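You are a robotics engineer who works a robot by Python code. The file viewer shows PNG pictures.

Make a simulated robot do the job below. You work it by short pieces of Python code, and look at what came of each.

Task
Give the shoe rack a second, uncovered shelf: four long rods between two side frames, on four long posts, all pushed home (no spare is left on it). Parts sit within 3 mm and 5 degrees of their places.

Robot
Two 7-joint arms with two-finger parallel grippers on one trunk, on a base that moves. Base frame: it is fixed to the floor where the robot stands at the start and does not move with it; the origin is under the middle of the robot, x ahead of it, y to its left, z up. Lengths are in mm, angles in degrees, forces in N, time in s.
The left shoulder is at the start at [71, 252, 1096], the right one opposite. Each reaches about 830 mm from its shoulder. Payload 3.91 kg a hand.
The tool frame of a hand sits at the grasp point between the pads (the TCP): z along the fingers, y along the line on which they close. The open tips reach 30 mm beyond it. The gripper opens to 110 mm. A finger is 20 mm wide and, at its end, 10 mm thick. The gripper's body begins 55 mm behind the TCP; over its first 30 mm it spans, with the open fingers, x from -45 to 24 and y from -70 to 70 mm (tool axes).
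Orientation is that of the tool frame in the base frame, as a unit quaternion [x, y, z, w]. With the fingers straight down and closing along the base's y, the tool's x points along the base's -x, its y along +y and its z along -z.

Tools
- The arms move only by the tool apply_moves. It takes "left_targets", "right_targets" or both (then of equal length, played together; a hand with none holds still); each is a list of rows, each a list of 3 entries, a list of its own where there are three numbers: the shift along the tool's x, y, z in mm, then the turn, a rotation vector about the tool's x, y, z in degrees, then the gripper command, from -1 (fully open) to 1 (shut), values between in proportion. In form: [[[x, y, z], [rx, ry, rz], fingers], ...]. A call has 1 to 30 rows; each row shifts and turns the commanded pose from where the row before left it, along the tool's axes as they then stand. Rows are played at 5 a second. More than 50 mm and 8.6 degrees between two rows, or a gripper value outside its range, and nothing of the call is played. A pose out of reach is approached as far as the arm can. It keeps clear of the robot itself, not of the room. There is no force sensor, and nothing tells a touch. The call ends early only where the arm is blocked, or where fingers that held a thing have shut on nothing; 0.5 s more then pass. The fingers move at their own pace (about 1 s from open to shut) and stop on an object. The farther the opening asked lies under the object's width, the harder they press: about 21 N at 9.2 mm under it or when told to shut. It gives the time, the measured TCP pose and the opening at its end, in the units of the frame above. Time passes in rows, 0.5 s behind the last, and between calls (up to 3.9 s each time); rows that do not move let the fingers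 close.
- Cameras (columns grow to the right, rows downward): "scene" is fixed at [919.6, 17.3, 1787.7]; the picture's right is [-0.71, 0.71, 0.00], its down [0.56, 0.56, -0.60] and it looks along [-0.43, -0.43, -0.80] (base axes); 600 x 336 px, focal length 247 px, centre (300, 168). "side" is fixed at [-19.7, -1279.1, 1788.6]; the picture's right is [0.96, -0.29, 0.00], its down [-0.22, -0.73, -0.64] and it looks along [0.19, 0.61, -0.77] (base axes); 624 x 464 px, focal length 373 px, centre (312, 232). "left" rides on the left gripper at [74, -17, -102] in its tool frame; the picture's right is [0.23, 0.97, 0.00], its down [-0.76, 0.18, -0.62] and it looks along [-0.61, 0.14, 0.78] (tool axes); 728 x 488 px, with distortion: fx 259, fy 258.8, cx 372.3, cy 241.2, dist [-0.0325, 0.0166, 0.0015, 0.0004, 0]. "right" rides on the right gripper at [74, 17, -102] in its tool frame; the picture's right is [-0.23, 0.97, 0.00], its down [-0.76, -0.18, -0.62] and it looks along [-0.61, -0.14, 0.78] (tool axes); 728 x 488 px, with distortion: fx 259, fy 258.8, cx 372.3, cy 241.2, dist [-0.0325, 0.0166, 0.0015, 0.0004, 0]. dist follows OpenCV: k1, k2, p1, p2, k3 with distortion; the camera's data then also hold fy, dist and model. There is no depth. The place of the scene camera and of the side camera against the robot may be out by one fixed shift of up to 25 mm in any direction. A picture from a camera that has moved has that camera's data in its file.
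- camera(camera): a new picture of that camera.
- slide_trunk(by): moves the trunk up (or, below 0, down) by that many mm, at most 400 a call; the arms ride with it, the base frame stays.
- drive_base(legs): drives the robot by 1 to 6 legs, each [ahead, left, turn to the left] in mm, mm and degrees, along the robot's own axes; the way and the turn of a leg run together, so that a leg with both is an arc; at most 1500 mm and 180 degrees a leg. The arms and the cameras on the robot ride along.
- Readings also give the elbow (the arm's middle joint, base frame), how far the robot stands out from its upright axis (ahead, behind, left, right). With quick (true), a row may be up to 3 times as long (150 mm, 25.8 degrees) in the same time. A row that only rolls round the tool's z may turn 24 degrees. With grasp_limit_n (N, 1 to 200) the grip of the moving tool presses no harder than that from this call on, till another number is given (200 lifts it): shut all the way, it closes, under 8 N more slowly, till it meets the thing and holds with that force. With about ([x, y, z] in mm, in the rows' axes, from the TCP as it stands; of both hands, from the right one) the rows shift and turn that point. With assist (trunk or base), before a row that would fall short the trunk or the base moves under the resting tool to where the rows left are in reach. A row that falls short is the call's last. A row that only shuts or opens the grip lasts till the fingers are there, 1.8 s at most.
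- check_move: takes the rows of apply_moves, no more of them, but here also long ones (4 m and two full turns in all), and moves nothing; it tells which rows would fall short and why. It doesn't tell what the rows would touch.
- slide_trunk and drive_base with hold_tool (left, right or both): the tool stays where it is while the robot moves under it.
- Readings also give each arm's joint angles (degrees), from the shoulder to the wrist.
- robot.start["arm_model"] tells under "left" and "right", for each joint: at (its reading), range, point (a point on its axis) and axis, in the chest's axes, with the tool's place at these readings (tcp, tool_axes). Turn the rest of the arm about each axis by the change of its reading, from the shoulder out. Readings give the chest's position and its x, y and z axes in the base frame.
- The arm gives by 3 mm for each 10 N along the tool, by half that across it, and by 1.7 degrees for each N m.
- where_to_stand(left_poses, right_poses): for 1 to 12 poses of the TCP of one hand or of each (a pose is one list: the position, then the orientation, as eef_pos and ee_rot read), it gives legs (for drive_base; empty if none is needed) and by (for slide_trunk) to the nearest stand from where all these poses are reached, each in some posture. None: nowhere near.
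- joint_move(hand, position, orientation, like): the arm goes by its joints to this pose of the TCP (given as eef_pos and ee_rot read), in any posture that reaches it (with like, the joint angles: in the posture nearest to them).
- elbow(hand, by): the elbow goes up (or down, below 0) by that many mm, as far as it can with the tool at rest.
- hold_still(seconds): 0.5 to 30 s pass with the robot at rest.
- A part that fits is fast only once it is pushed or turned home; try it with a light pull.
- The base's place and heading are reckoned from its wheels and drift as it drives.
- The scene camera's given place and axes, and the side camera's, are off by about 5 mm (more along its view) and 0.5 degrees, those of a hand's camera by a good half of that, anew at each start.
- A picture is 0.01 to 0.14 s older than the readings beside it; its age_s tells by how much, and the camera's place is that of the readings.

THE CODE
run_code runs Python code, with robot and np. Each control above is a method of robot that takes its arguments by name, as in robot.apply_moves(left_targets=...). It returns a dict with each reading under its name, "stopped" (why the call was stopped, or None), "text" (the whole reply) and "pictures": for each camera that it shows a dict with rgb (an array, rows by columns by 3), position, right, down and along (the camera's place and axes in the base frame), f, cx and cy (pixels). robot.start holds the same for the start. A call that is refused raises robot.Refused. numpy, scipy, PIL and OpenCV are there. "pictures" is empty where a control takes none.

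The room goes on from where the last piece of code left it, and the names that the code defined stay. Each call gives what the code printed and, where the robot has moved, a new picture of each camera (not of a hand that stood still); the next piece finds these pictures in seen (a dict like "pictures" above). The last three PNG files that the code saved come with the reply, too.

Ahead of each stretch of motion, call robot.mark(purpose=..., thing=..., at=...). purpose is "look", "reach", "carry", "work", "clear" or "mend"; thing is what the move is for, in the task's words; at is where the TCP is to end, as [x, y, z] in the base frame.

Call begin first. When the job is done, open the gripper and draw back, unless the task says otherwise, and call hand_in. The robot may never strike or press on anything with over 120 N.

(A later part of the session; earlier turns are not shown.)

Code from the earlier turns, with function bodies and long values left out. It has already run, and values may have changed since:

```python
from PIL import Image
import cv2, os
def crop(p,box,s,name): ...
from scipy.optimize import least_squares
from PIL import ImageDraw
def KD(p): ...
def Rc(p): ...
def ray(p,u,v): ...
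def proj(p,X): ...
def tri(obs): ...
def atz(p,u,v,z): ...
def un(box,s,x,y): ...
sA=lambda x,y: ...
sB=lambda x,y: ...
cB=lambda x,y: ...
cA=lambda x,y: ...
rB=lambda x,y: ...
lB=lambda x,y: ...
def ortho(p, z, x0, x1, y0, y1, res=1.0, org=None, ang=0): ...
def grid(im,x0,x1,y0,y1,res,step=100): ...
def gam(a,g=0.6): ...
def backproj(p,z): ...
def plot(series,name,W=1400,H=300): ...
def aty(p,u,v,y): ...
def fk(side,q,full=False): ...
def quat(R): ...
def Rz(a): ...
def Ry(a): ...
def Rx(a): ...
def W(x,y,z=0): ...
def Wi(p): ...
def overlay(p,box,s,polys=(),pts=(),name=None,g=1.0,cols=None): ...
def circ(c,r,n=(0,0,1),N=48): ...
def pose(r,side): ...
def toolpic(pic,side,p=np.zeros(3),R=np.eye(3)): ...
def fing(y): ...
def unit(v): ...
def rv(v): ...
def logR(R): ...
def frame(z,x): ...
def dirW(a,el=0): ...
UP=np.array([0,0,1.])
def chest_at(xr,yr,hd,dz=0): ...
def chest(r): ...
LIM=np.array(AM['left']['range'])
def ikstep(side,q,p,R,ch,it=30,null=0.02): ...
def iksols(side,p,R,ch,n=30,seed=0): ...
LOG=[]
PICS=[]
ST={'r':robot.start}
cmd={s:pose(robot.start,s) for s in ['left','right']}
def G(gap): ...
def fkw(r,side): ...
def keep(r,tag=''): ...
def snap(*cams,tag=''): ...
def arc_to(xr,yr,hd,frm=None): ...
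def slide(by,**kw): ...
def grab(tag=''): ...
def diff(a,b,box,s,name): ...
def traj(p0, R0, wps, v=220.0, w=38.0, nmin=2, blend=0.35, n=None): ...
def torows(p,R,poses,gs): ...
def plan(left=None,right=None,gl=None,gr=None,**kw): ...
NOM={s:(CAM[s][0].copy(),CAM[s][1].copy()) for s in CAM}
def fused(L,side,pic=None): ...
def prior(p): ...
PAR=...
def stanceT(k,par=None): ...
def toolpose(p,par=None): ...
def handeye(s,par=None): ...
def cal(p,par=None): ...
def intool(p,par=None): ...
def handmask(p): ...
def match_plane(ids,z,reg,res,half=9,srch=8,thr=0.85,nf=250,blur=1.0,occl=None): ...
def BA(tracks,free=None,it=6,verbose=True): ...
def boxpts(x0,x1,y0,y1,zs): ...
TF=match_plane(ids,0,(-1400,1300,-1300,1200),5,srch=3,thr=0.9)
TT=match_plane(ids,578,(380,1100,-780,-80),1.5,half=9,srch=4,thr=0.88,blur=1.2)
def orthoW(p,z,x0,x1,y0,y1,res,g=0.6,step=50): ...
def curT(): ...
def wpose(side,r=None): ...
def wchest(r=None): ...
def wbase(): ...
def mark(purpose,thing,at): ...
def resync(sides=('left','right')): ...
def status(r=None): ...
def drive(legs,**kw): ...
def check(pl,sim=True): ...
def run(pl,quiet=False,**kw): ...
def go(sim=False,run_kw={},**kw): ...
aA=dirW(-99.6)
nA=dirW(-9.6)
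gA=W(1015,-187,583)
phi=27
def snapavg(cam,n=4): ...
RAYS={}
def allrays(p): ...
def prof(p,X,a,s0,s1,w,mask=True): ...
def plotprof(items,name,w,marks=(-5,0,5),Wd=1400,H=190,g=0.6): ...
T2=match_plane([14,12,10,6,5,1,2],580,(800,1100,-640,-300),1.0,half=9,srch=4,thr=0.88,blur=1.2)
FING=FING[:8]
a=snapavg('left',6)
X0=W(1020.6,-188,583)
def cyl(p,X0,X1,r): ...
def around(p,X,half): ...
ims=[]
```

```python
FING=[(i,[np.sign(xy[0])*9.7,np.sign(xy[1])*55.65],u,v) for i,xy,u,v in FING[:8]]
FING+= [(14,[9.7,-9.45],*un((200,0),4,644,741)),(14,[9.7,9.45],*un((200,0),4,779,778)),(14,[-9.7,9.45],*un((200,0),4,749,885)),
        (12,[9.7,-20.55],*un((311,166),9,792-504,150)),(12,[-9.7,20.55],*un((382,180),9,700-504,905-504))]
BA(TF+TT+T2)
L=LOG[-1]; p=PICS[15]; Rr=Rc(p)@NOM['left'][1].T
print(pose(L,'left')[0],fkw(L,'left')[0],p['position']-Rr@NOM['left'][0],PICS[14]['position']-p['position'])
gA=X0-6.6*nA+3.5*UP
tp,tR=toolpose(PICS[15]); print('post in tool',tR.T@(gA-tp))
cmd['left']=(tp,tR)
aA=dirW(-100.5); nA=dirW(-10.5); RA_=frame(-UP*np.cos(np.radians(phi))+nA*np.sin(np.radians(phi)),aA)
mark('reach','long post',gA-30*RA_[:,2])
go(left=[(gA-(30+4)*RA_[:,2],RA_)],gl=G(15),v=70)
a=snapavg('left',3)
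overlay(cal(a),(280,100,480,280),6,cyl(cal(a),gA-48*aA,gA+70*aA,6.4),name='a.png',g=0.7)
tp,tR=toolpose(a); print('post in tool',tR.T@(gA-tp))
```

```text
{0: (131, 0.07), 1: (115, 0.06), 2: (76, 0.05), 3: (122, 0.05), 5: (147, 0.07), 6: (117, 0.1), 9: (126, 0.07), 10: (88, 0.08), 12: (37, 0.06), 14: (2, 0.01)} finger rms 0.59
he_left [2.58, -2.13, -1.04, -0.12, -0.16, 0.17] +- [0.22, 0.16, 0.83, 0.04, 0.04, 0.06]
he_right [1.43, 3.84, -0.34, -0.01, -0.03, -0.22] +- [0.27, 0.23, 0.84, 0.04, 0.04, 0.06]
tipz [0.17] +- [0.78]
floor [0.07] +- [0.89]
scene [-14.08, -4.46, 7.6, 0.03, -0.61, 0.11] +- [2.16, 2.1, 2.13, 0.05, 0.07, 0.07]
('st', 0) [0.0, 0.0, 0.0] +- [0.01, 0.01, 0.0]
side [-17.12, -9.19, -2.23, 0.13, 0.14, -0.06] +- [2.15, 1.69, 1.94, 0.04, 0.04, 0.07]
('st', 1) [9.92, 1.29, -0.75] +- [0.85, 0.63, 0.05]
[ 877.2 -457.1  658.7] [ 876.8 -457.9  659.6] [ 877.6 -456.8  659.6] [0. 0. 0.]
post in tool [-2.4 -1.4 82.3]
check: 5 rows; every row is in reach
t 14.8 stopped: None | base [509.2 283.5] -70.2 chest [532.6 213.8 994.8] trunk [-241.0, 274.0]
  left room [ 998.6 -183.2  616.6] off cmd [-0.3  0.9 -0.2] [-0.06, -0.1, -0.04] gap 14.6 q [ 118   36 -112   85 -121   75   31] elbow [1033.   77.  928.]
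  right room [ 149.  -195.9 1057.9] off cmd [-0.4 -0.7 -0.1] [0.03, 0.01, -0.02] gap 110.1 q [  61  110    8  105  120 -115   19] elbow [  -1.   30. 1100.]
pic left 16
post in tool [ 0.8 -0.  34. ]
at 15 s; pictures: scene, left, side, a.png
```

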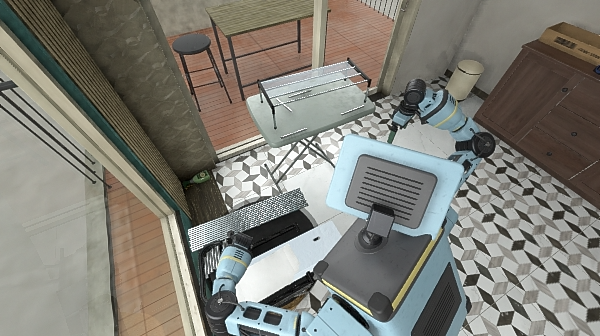

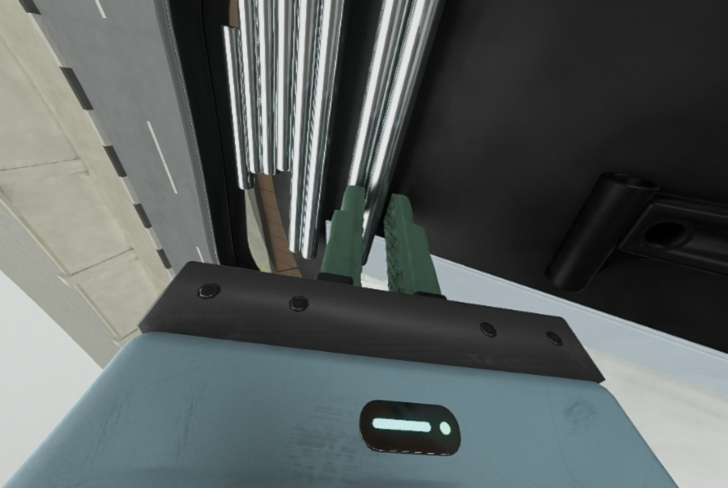

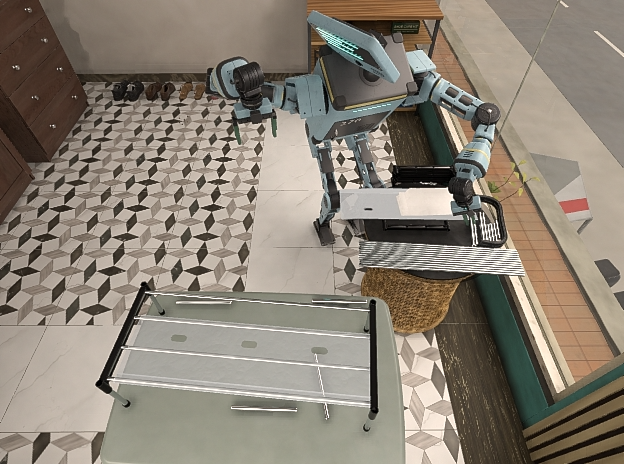

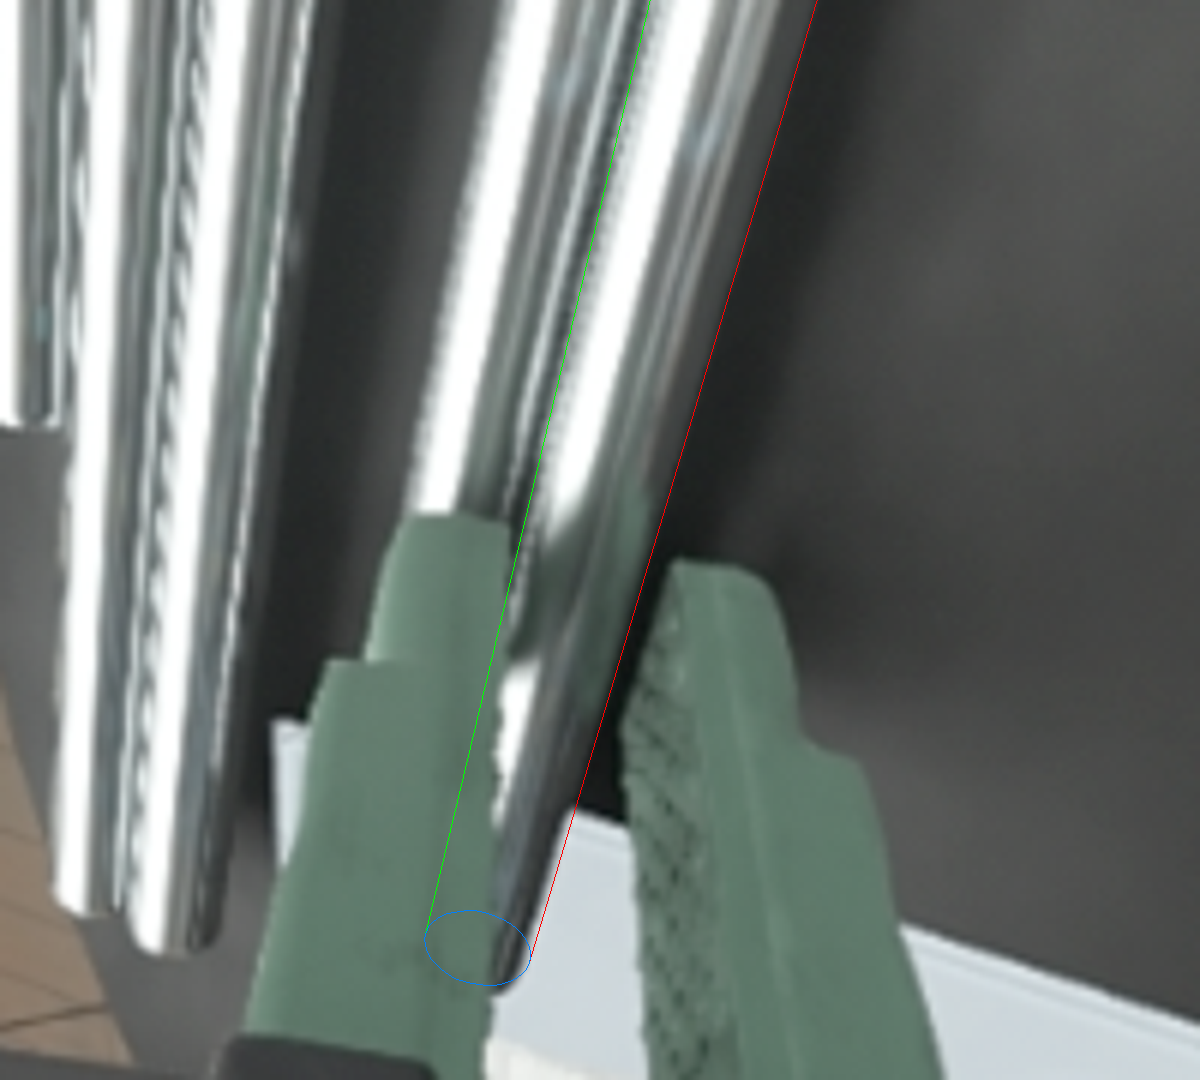

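```python
def relmotion(a,b,z,mask=None,srot=0.15):
    ca=cal(a); ga=gam(a['rgb'],0.6).mean(2).astype(np.uint8); gb=gam(b['rgb'],0.6).mean(2); m=handmask(a)&handmask(b)
    if mask is not None:
        m2=np.zeros_like(m)
        for x0,y0,x1,y1 in mask: m2[y0:y1,x0:x1]=255
        m&=m2
    gb=np.clip(gb*ga[m>0].mean()/gb[m>0].mean(),0,255).astype(np.uint8)
    F=cv2.goodFeaturesToTrack(ga,150,0.005,6,mask=cv2.erode(m,np.ones((11,11),np.uint8)))
    F2,s,_=cv2.calcOpticalFlowPyrLK(ga,gb,F,None,winSize=(15,15),maxLevel=2); F=F[s[:,0]>0,0];F2=F2[s[:,0]>0,0]
    X=np.array([atz(ca,u,v,z) for u,v in F]); tp,tR=toolpose(a); Xt=(X-tp)@tR; ct=intool(a)
    f=lambda d: np.r_[((proj(ct,(Xt-d[:3])@rv(d[3:]))-F2)/0.2).ravel(),d[3:]/srot]
    s=least_squares(f,np.zeros(6),loss='soft_l1'); s=least_squares(f,s.x,loss='cauchy')
    print('moved (tool axes)',np.round(s.x,2).tolist(),'n',len(F),'med res',round(float(np.median(abs(s.fun)))*0.2,2)); return s.x
def tmove(side,d,rot=(0,0,0)): p,R=cmd[side]; return (p+R@np.array(d,float),R@rv(rot))
def wmove(side,d): p,R=cmd[side]; return (p+np.array(d,float),R)
def setgrip(side,g,**kw):
    return run({side:([cmd[side]],[[[0,0,0],[0,0,0],float(g)]])},**kw)
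a0=PICS[16]
go(left=[tmove('left',[0,0,4.3])],v=15)
a1=snapavg('left',3); relmotion(a0,a1,587,[(235,160,335,262),(545,165,728,295)])
setgrip('left',1,grasp_limit_n=8)
a2=snapavg('left',3); relmotion(a1,a2,587,[(235,160,335,262),(545,165,728,295)])
Image.fromarray(np.hstack([overlay(cal(a),(290,60,460,280),4,g=0.7) for a in (a1,a2)])).save('a.png')
```

```text
check: 2 rows; every row is in reach
t 15.4 stopped: None | base [509.1 283.6] -70.2 chest [531.5 215.3 994.2] trunk [-241.0, 274.0]
  left room [ 999.4 -183.8  614. ] off cmd [-1.4  0.6  1.1] [-0.04, -0.1, -0.06] gap 14.5 q [ 118   36 -112   85 -121   75   31] elbow [1034.   76.  931.]
  right room [ 149.3 -194.9 1058.7] off cmd [-0.1  0.3  0.7] [0.02, -0.0, -0.01] gap 110.1 q [  61  110    8  105  120 -115   19] elbow [  -1.   30. 1100.]
pic left 17
moved (tool axes) [-0.06, -0.01, 1.3, 0.1, 0.01, 0.02] n 73 med res 0.2
t 16.2 stopped: None | base [509.2 283.5] -70.2 chest [531.6 214.9 994.1] trunk [-241.0, 274.0]
  left room [ 999.2 -183.1  613.6] off cmd [-1.6  1.3  0.6] [0.07, 0.1, -0.12] gap 11.5 q [ 118   36 -112   85 -121   74   31] elbow [1034.   76.  931.]
  right room [ 149.4 -195.2 1058.5] off cmd [-0.  -0.   0.5] [0.03, -0.0, -0.02] gap 110.1 q [  61  110    8  105  120 -115   19] elbow [  -1.   30. 1100.]
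pic left 18
moved (tool axes) [0.36, 0.66, 0.65, -0.14, -0.15, 0.12] n 86 med res 0.2
at 16 s; pictures: scene, left, side, a.png
```

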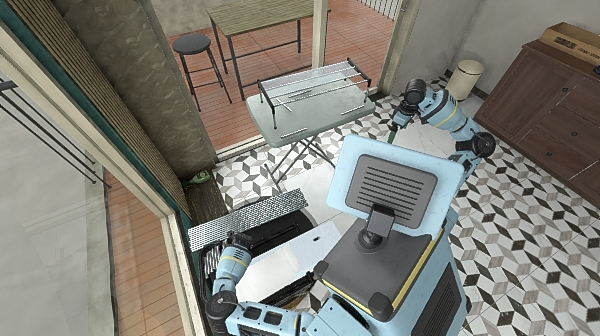

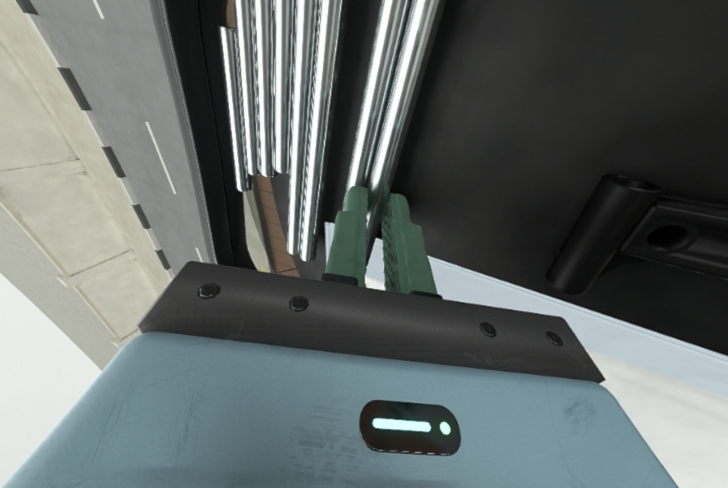

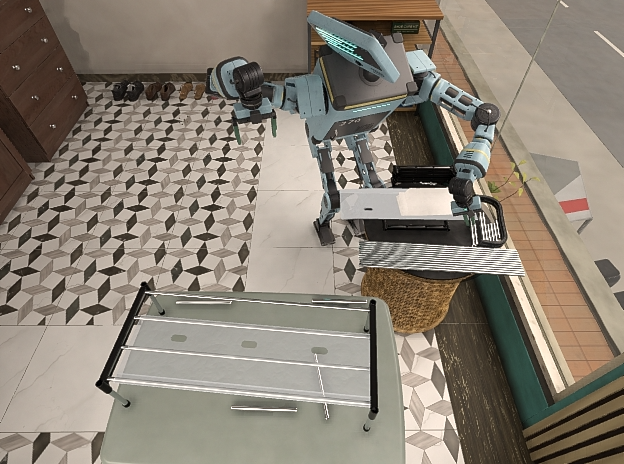

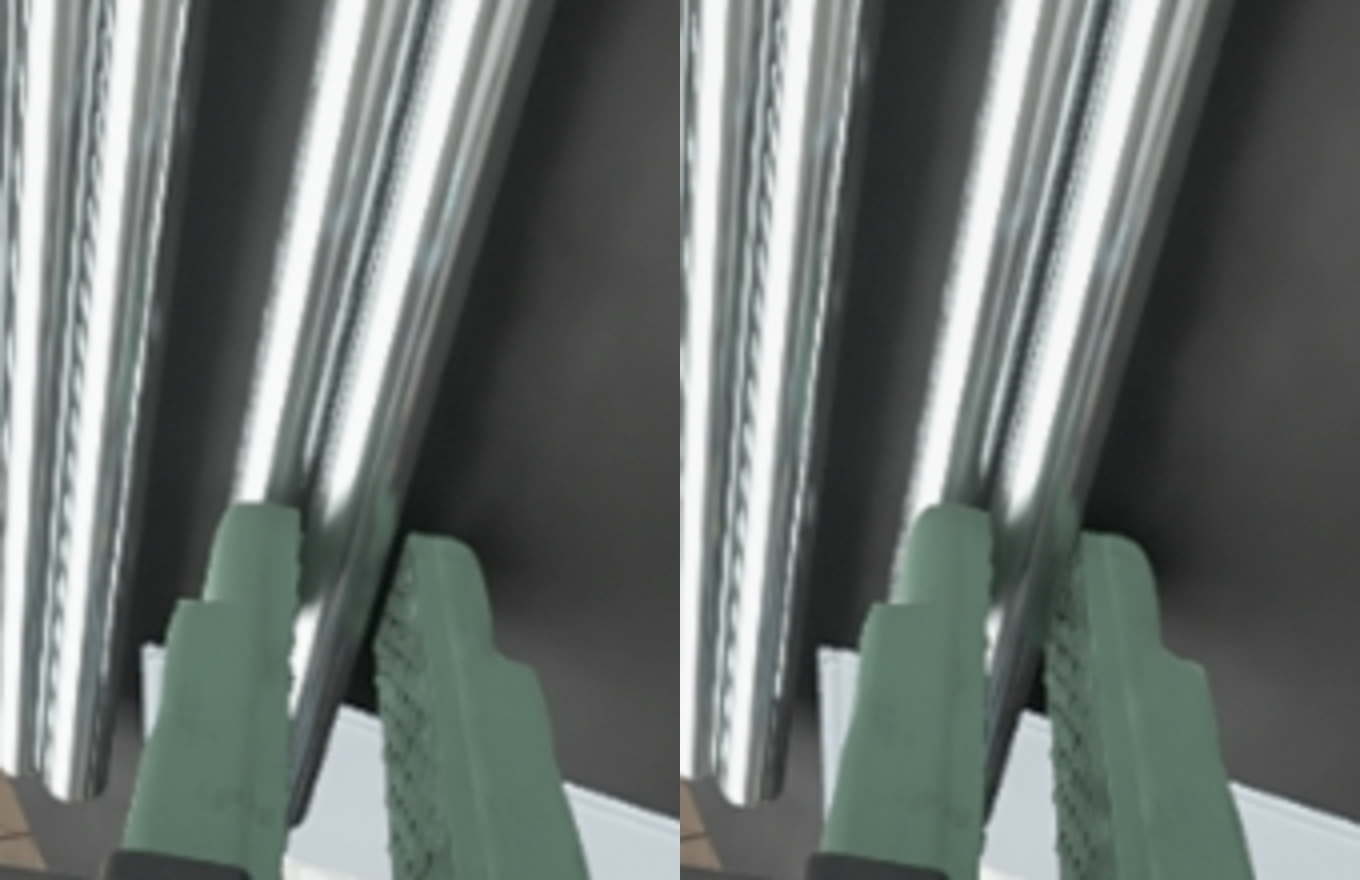

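```python
mark('carry','long post',cmd['left'][0]-15*nA+3*UP)
go(left=[tmove('left',[0,0,-6])],v=15)
a3=snapavg('left',3); relmotion(a2,a3,587,[(235,160,335,262),(545,165,728,295)])
Image.fromarray(np.hstack([overlay(cal(a),(290,0,460,280),4,g=0.7) for a in (a2,a3)])).save('a.png')
```

```text
check: 4 rows; every row is in reach
t 17.3 stopped: None | base [509.2 283.5] -70.2 chest [533.3 215.2 994. ] trunk [-241.0, 274.0]
  left room [ 998.5 -183.1  617.4] off cmd [ 0.4  0.8 -0.9] [0.07, -0.01, 0.02] gap 11.5 q [ 118   36 -112   85 -121   75   31] elbow [1030.   81.  931.]
  right room [ 150.1 -195.6 1058.5] off cmd [ 0.6 -0.4  0.5] [0.03, 0.01, -0.01] gap 110.1 q [  61  110    8  105  120 -115   19] elbow [  -1.   30. 1100.]
pic left 19
moved (tool axes) [-0.26, 0.1, -3.32, -0.06, -0.05, -0.06] n 85 med res 0.23
at 17 s; pictures: scene, left, side, a.png
```

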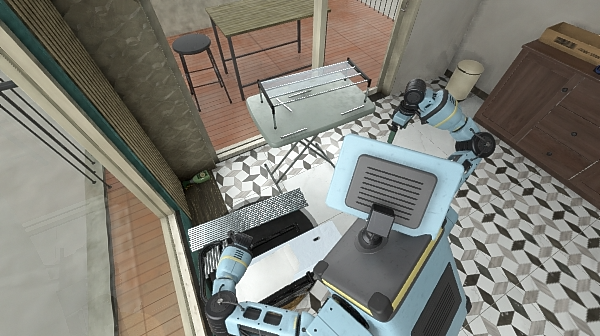

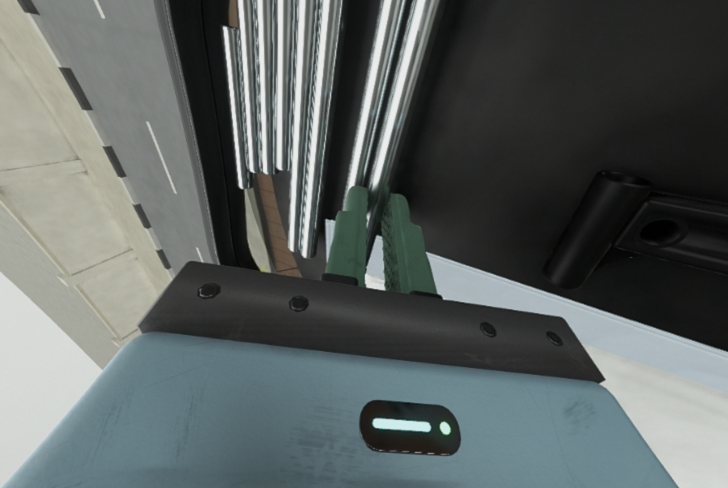

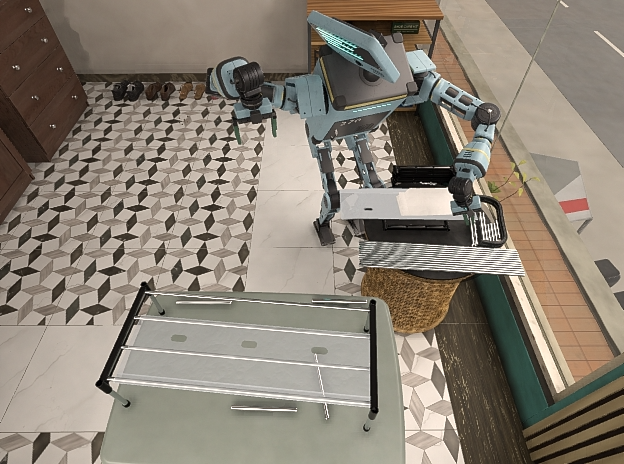

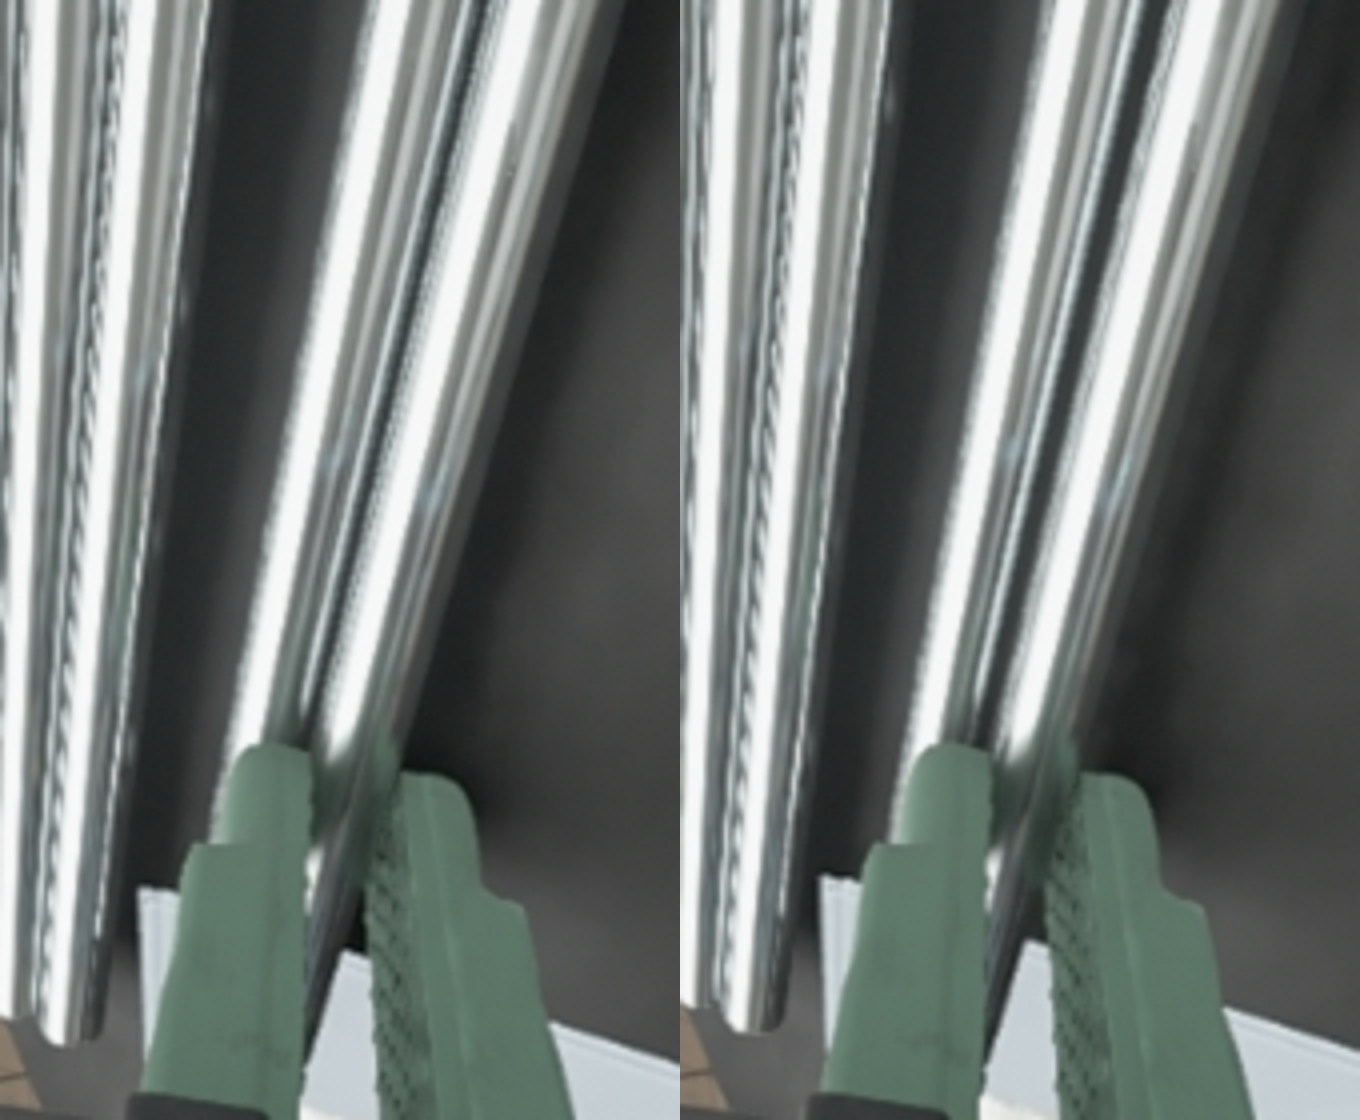

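```python
keep(robot.hold_still(seconds=2)); status()
a4=snapavg('left',3)
diff(a3,a4,(290,0,460,280),4,'a.png')
def simpath(side,poses,q=None,ch=None,null=0.005):
    q=np.array(ST['r'][side+'_joint angles'],float) if q is None else q; ch=ch or wchest(); me=0; els=[]
    for p,R in poses:
        q,e,el=ikstep(side,q,p,R,ch,null=null); me=max(me,e); els.append(Wi(el))
    return q,me,np.array(els)
def margin(q): return np.minimum(q-LIM[:,0],LIM[:,1]-q).min()
def slanted(a,zperp,s):
    # tool for a part whose tip direction is a; zperp: approach across it; slant s toward the tip
    a=unit(a); zp=unit(zperp-a*(zperp@a)); s=np.radians(s)
    return frame(zp*np.cos(s)+a*np.sin(s),a)
for ctr in [W(660,-170,830)]:
  for la,ra,el in [(-130,-10,-90),(-140,0,-90),(-140,-20,-90)]:
    a=-UP
    RL=slanted(a,dirW(la),0); pL=ctr-31*RL[:,2]
    RR=slanted(a,dirW(ra),25); pR=ctr+50*a-12*RR[:,2]
    for s,t in [('left',(pL,RL)),('right',(pR,RR))]:
        q,me,els=simpath(s,traj(*cmd[s],[t])); print(la,ra,s,np.round(q),round(me,1),round(margin(q)),els[-1],els.max(0))
```

```text
t 19.3 stopped: None | base [509.2 283.5] -70.2 chest [533.4 215.2 994. ] trunk [-241.0, 274.0]
  left room [ 998.1 -183.1  617. ] off cmd [-0.   0.8 -1.3] [0.1, 0.01, -0.02] gap 11.5 q [ 118   36 -112   85 -121   75   31] elbow [1030.   81.  931.]
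  right room [ 150.1 -195.6 1058.5] off cmd [ 0.7 -0.4  0.5] [0.03, 0.01, -0.01] gap 110.1 q [  61  110    8  105  120 -115   19] elbow [  -1.   30. 1100.]
pic left 20
-130 -10 left [104.  48. -97. 130. -43. -27. 108.] 0.1 14 [1066.1  149.3  885.9] [1076.4  187.3  934.2]
-130 -10 right [-53. 137.  66. 129.   3. -27.  82.] 5.8 10 [ 196.6 -201.7  970.9] [ 196.6   21.5 1126.9]
-140 0 left [ 92.  49. -79. 125. -39.  -4. 102.] 0.0 19 [1061.8  174.3  848.4] [1069.7  180.8  934.5]
-140 0 right [-54. 136.  68. 124.  23. -13.  58.] 0.1 11 [ 186.7 -198.1  966.6] [ 186.7   21.4 1120.5]
-140 -20 left [ 92.  49. -79. 125. -39.  -4. 102.] 0.0 19 [1061.8  174.3  848.4] [1069.7  180.8  934.5]
-140 -20 right [-48. 143.  60. 133.  -3. -43.  97.] 30.7 4 [ 225.1 -209.8  990.9] [ 225.1   21.6 1132.4]
at 19 s; pictures: scene, side, a.png
```

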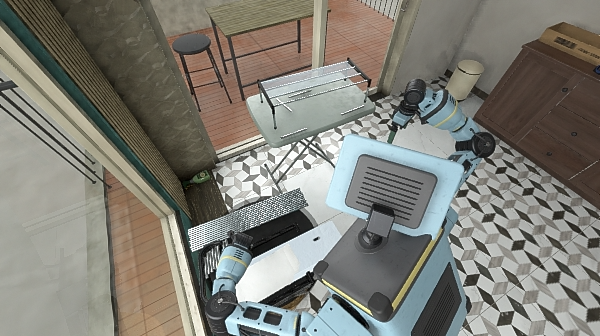

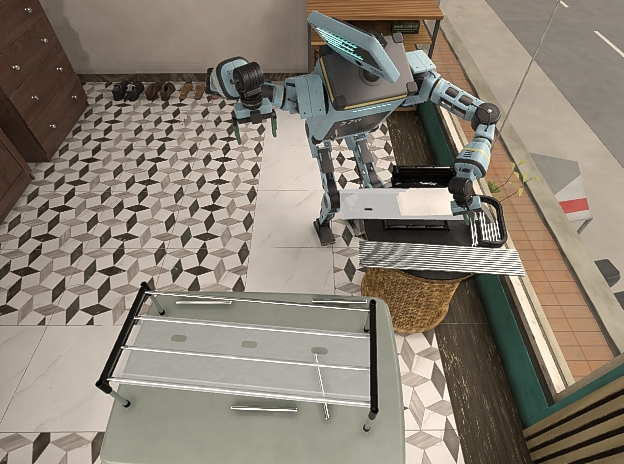

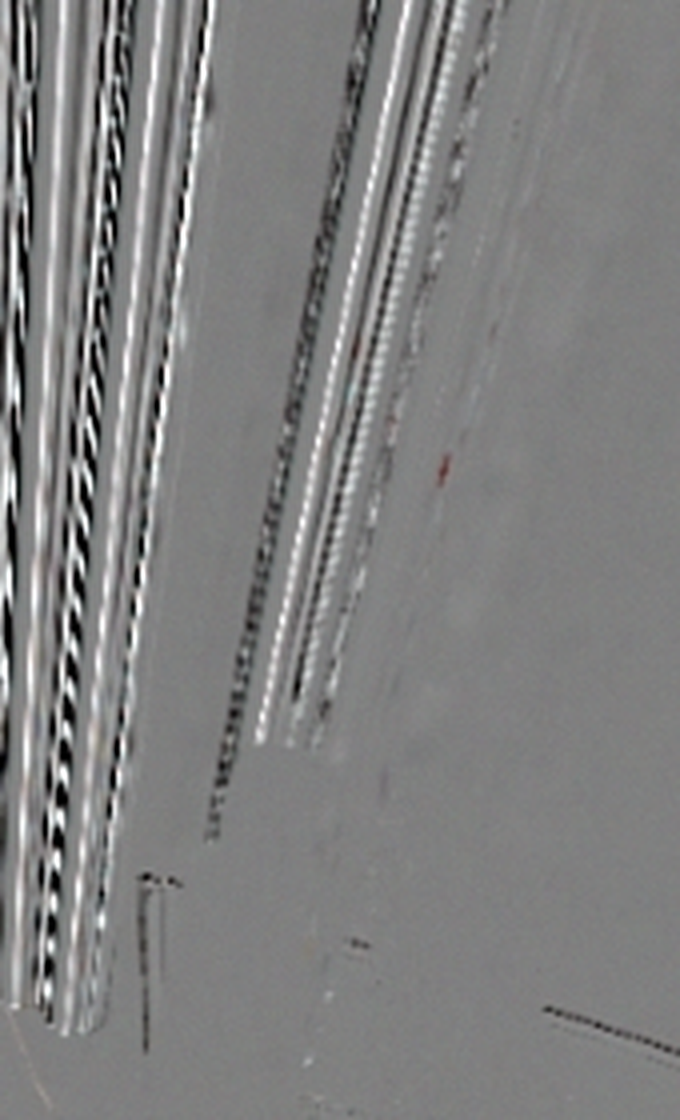

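```python
def bestik(side,p,R,ch=None,n=16,f=None):
    S=[s for s in iksols(side,p,R,ch or wchest(),n) if s[1][1]<80 and (f is None or f(s))]
    return S[0] if S else None
for ctr in [W(700,-220,800),W(720,-200,900)]:
  for el in (0,-30,-60,-90):
    a=dirW(-70,el); mid=dirW(-70,el+90) if el<-45 else dirW(-70,el-90); lf=dirW(20)
    zl=mid*np.cos(np.radians(60))-lf*np.sin(np.radians(60)); zr=mid*np.cos(np.radians(60))+lf*np.sin(np.radians(60))
    RL=slanted(a,zl,0); pL=ctr-31*RL[:,2]
    RR=slanted(a,zr,30); pR=ctr+45*a-12*RR[:,2]
    q,me,els=simpath('left',traj(*cmd['left'],[(pL,RL)])); b=bestik('right',pR,RR)
    print(el,'L',np.round(q),round(me,1),round(margin(q)),els[-1],'rot',round(np.linalg.norm(logR(cmd['left'][1].T@RL))),'| R',b and (round(b[0]),np.round(b[1]),Wi(b[2])))
```

```text
0 L [107.  40. -76. 100. -64.  45.  42.] 0.0 44 [1045.7  105.7  898.7] rot 91 | R (31, array([  67.,    8.,  -27.,  109.,   44.,  -68., -121.]), array([333.2, -73.8, 708.5]))
-30 L [107.  34. -74.  85. -48.  62.  52.] 0.0 53 [1021.    77.   889.4] rot 102 | R (45, array([ 86.,  22., -47.,  98.,  70., -67., -95.]), array([ 290.1, -158.3,  790.7]))
-60 L [ 61.  34. -48. 107. -19.  15.  36.] 0.0 37 [982.6 212.4 729.4] rot 167 | R (1, array([ 143.,   16., -146.,  113.,  -40.,  -51.,  124.]), array([ 339.7, -209.2, 1051.4]))
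-90 L [ 84.  46. -73. 117. -37.  -7.  96.] 0.0 27 [1048.   178.4  819.5] rot 178 | R (19, array([ 116.,   37., -100.,  114., -145.,   25., -133.]), array([ 227.1, -205.2,  924.2]))
0 L [118.  45. -74. 105. -58.  51.  49.] 0.0 39 [1065.1  119.6  951.9] rot 91 | R (32, array([  83.,   11.,  -35.,  112.,   46.,  -74., -103.]), array([ 345.1, -140.9,  772.2]))
-30 L [117.  39. -73.  91. -43.  65.  60.] 0.0 50 [1045.    90.3  942.6] rot 102 | R (43, array([102.,  22., -53., 101.,  76., -68., -82.]), array([ 305.6, -197. ,  863.6]))
-60 L [ 72.  45. -50. 121. -17.   4.  49.] 0.0 23 [1038.1  206.6  789.9] rot 167 | R (4, array([  72.,   18.,  -43.,  121., -150.,   52.,  168.]), array([ 291. , -106.1,  732.1]))
-90 L [116.  56. -94. 128. -37. -15. 115.] 0.1 16 [1088.9  174.9  940. ] rot 178 | R (25, array([ 131.,   34.,  -99.,  119., -133.,   32., -130.]), array([ 245.1, -213.6,  997.8]))
at 19 s; pictures: none, as the robot has not moved
```

```python
ctr=W(730,-200,800); el=-20; aH=dirW(-70,el); mid=dirW(-70,el-90); lf=dirW(20)
zl=mid*np.cos(np.radians(55))-lf*np.sin(np.radians(55)); zr=mid*np.cos(np.radians(60))+lf*np.sin(np.radians(60))
RL=slanted(aH,zl,0); pL=ctr-31.5*RL[:,2]
RR=slanted(aH,zr,30); pR=ctr+45*aH-10*RR[:,2]
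pl=plan(left=[tmove('left',[0,0,-50]),(pL,RL)],right=[(pR-75*RR[:,2],RR)],gr=G(40),v=200,w=36)
check(pl)
```

```text
sim left 7 [ 915. -185.  706.] q [123.  38. -99.  90. -96.  81.  34.] err 0.0 elbow [1041.   82.  958.]
   sim left 14 [ 838. -191.  759.] q [119.  39. -87.  87. -72.  77.  39.] err 0.0 elbow [1044.   88.  945.]
   sim left 21 [ 762. -197.  813.] q [110.  40. -77.  91. -54.  63.  48.] err 0.0 elbow [1046.  100.  912.]
   sim left 22 [ 756. -197.  817.] q [110.  40. -76.  92. -53.  62.  49.] err 0.0 elbow [1045.  101.  909.]
   sim right 7 [ 329. -209.  982.] q [ 34. 105.  34. 133. 108. -81.   3.] err 0.0 elbow [  12.  -20. 1081.]
   sim right 14 [ 496. -222.  910.] q [  4. 124.  40. 137.  80. -35. -11.] err 0.0 elbow [  97.  -96. 1141.]
   sim right 21 [ 663. -235.  839.] q [-27. 147.  51. 115.  67.  -8. -45.] err 0.1 elbow [ 239. -192. 1096.]
   sim right 22 [ 675. -236.  834.] q [-31. 147.  55. 112.  81.  -9. -65.] err 0.0 elbow [ 243. -200. 1077.]
check: 23 rows; every row is in reach
at 19 s; pictures: scene, side
```

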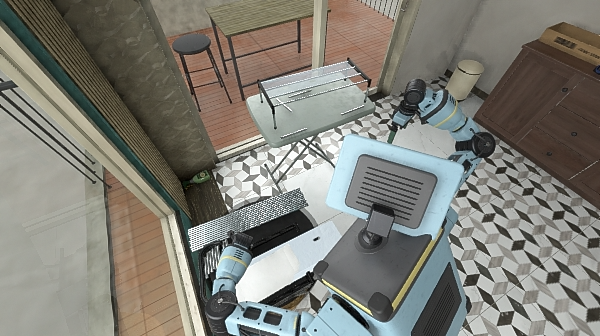

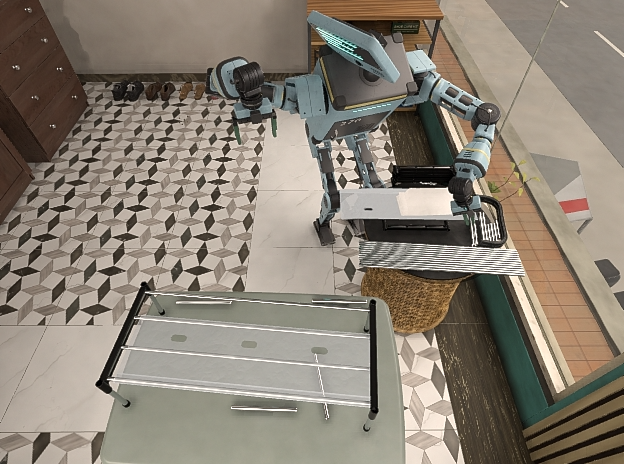

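```python
def jmove(side,p,R,like):
    t,Rs=curT(); r=robot.joint_move(hand=side,position=(Rs.T@(p-t)).tolist(),orientation=quat(Rs.T@R),like=[float(x) for x in like])
    keep(r,'jm'); resync([side]); print('aim error',Wi(cmd[side][0]-p)); status(); return r
pre=pR-75*RR[:,2]; b=bestik('right',pre,RR,n=40,f=lambda s:s[1][5]<0); print(b)
mark('reach','long post',pre)
jmove('right',pre,RR,b[1])
mark('carry','long post',pL)
go(left=[tmove('left',[0,0,-50]),(pL,RL)],gr=G(40),v=170,w=32)
a=snapavg('left',2); b=snapavg('right',2)
```

```text
(np.float64(32.02758880972635), array([ 83.8,  25.6, -42.2, 112. ,  64.5, -68.9, -92.1]), array([ 207.3, -224.5,  788.1]))
aim error [ 1.4 -0.8  0.8]
t 22.8 stopped: None | base [509.2 283.5] -70.2 chest [533.  213.8 994.9] trunk [-241.0, 274.0]
  left room [ 997.9 -183.5  617.6] off cmd [-0.3  0.4 -0.8] [0.12, 0.01, -0.01] gap 11.5 q [ 119   36 -114   86 -120   74   32] elbow [1032.   76.  932.]
  right room [ 676.6 -236.7  834.5] off cmd [0. 0. 0.] [0.0, 0.0, 0.0] gap 110.1 q [103  37 -67 112  73 -50 -83] elbow [ 223. -192.  877.]
check: 18 rows; every row is in reach
t 26.8 stopped: None | base [509.2 283.5] -70.2 chest [531.5 215.7 995.3] trunk [-241.0, 274.0]
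  left room [ 755.8 -194.8  815.6] off cmd [-0.5  2.2 -1.4] [0.29, -0.3, -0.46] gap 11.5 q [110  40 -78  92 -52  62  48] elbow [1045.  104.  914.]
  right room [ 675.  -235.4  834. ] off cmd [-1.6  1.3 -0.5] [0.4, -0.14, 0.01] gap 40.1 q [102  37 -67 112  73 -50 -84] elbow [ 224. -192.  878.]
pic left 21
pic right 22
at 27 s; pictures: scene, right, left, side
```

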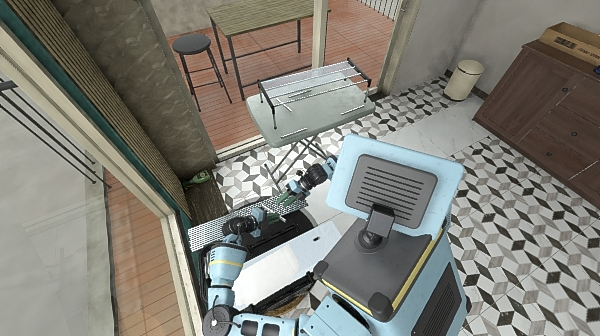

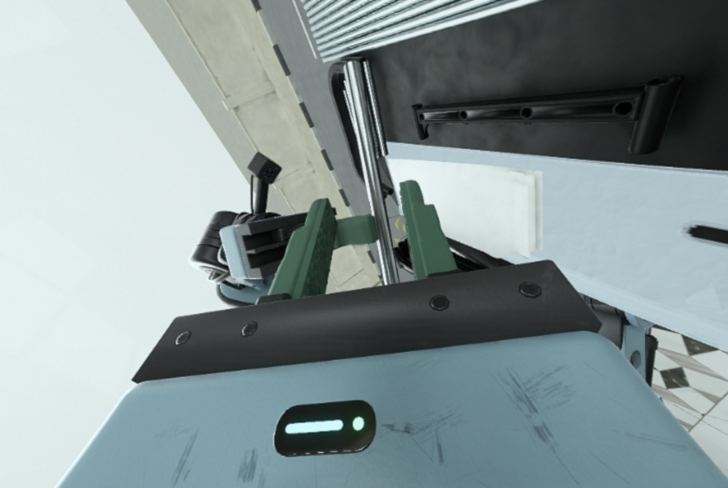

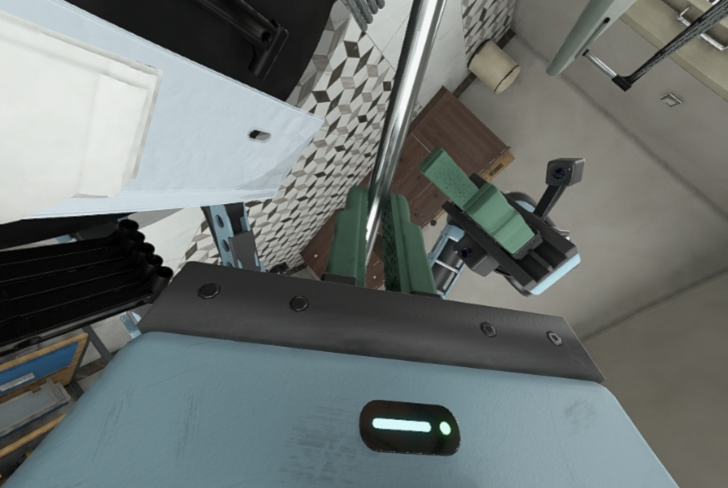

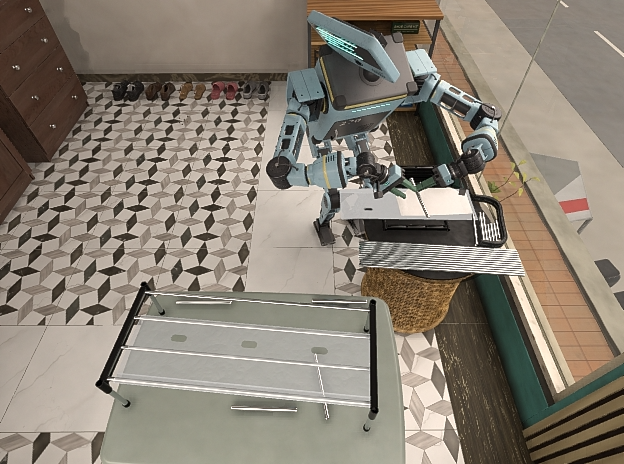

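```python
tp,tR=toolpose(a); E0=tp+tR@[-50,0,31.5]; E1=tp+tR@[120,0,31.5]
Image.fromarray(np.hstack([overlay(cal(b),(300,30,450,300),5,cyl(cal(b),E0,E1,6.35),g=0.7),overlay(cal(a),(320,0,470,270),5,cyl(cal(a),E0,E1,6.35),g=0.7)])).save('a.png')
crop(gam(a['rgb'],0.45),(0,195,200,345),6,'b.png')
crop(gam(b['rgb'],0.45),(400,60,700,170),5,'c.png')
```

```text
at 27 s; pictures: a.png, b.png, c.png
```

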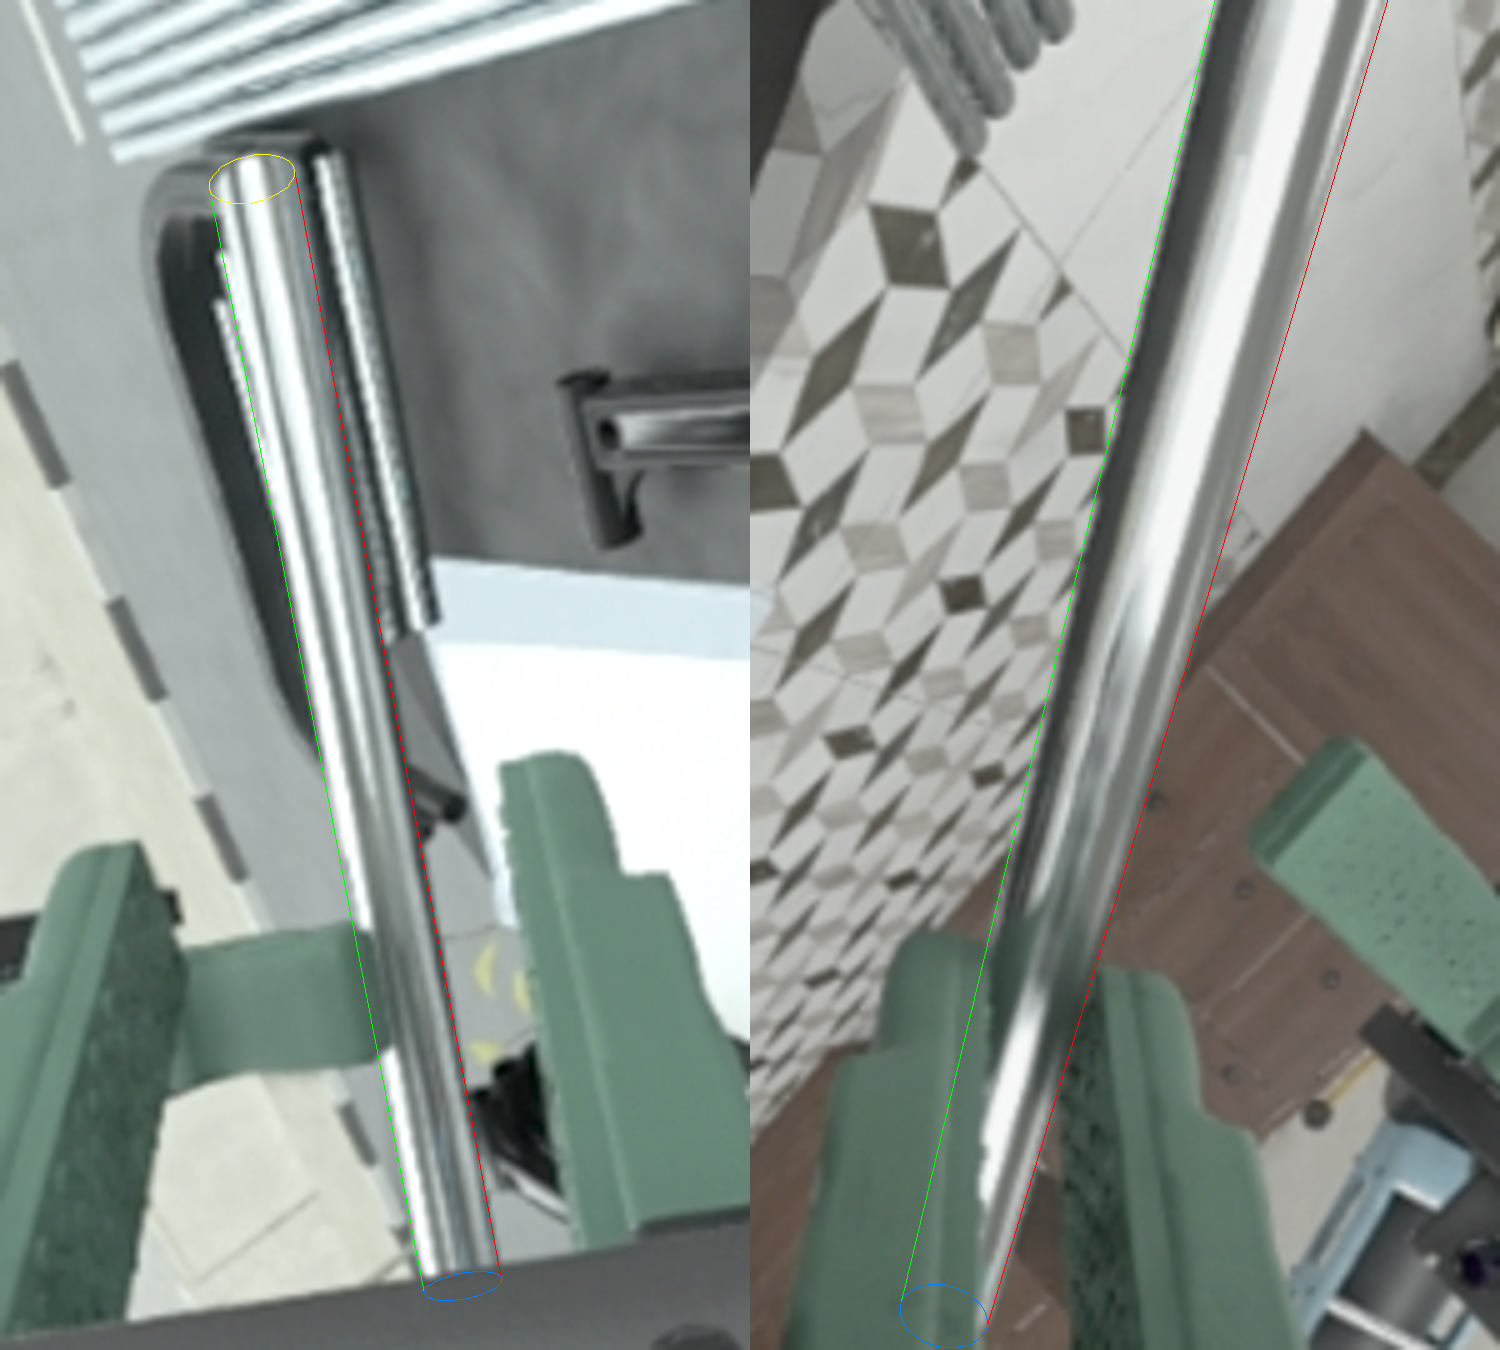

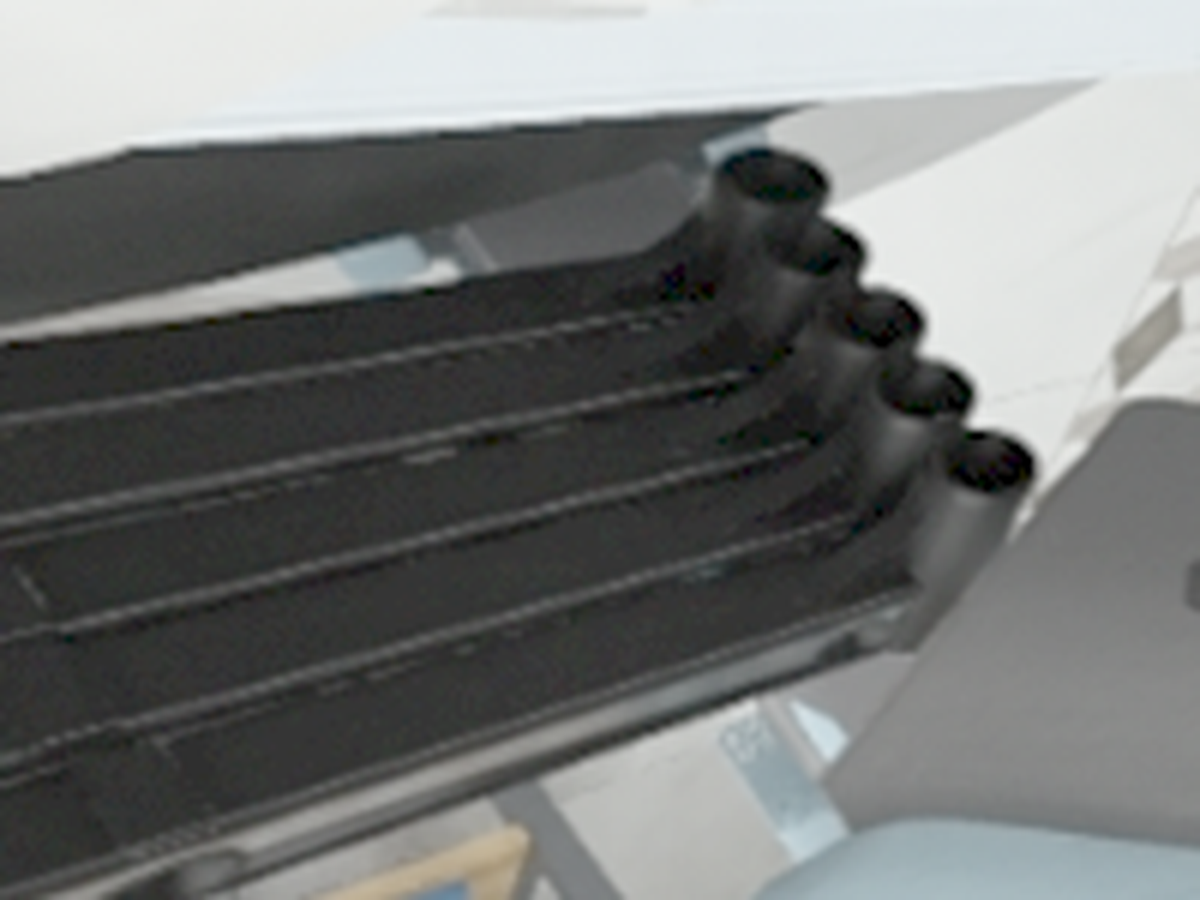

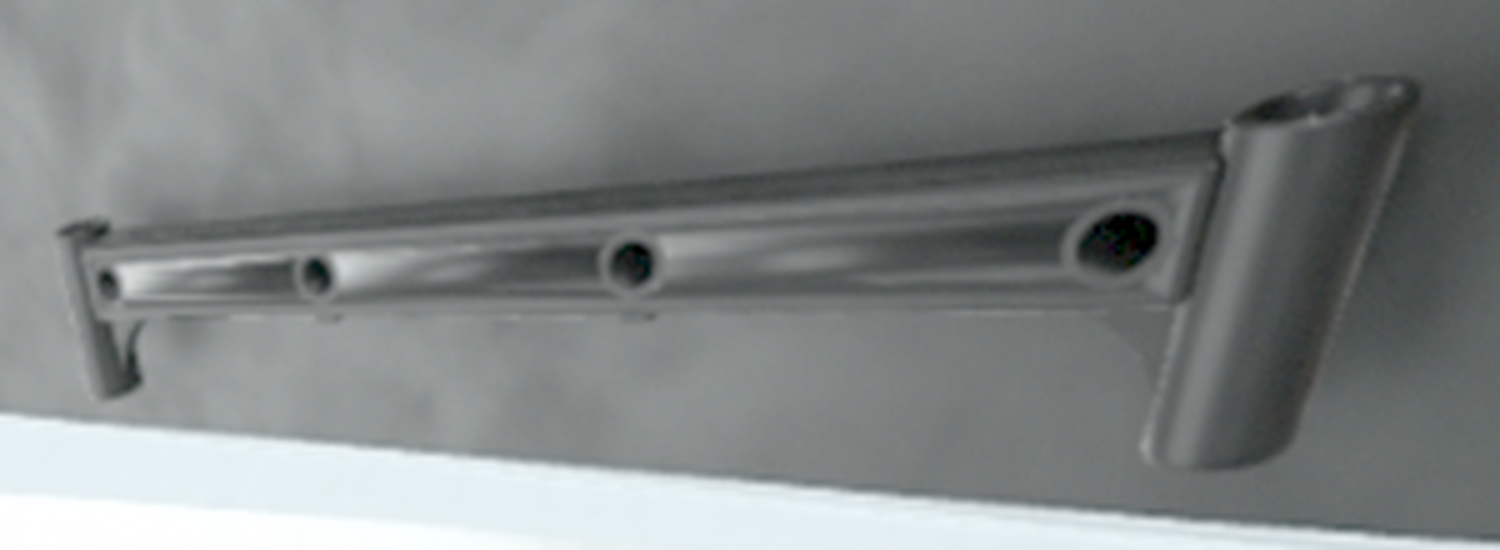

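```python
cmd['left']=toolpose(a); cmd['right']=toolpose(b)
aH=unit(E1-E0); RR=slanted(aH,zr,30); pR=E1-70*aH-12*RR[:,2]
mark('reach','long post',pR)
go(right=[(pR,RR)],gr=G(26),v=110)
b=snapavg('right',1); a=snapavg('left',1)
tp,tR=toolpose(b); print(tR.T@(E1-tp),tR.T@(E1-70*aH-tp))
Image.fromarray(np.hstack([overlay(cal(b),(270,0,420,270),4,cyl(cal(b),E0,E1,6.35),g=0.7),overlay(cal(a),(300,0,520,270),4,cyl(cal(a),E0,E1,6.35),g=0.7)])).save('a.png')
```

```text
check: 5 rows; every row is in reach
t 28.3 stopped: None | base [509.2 283.5] -70.2 chest [531.5 215.8 995.3] trunk [-241.0, 274.0]
  left room [ 756.1 -194.9  815.5] off cmd [-0.8 -0.1 -0.6] [0.0, -0.01, 0.03] gap 11.5 q [110  40 -78  92 -52  62  48] elbow [1045.  104.  914.]
  right room [ 735.6 -241.7  789.7] off cmd [-1.  -0.6  1. ] [0.15, 0.03, -0.08] gap 26.5 q [100  27 -70 101  67 -46 -84] elbow [ 278. -193.  854.]
pic right 23
pic left 24
[60.1  0.4 47.9] [-0.6  0.5 12.9]
at 28 s; pictures: scene, right, side, a.png
```

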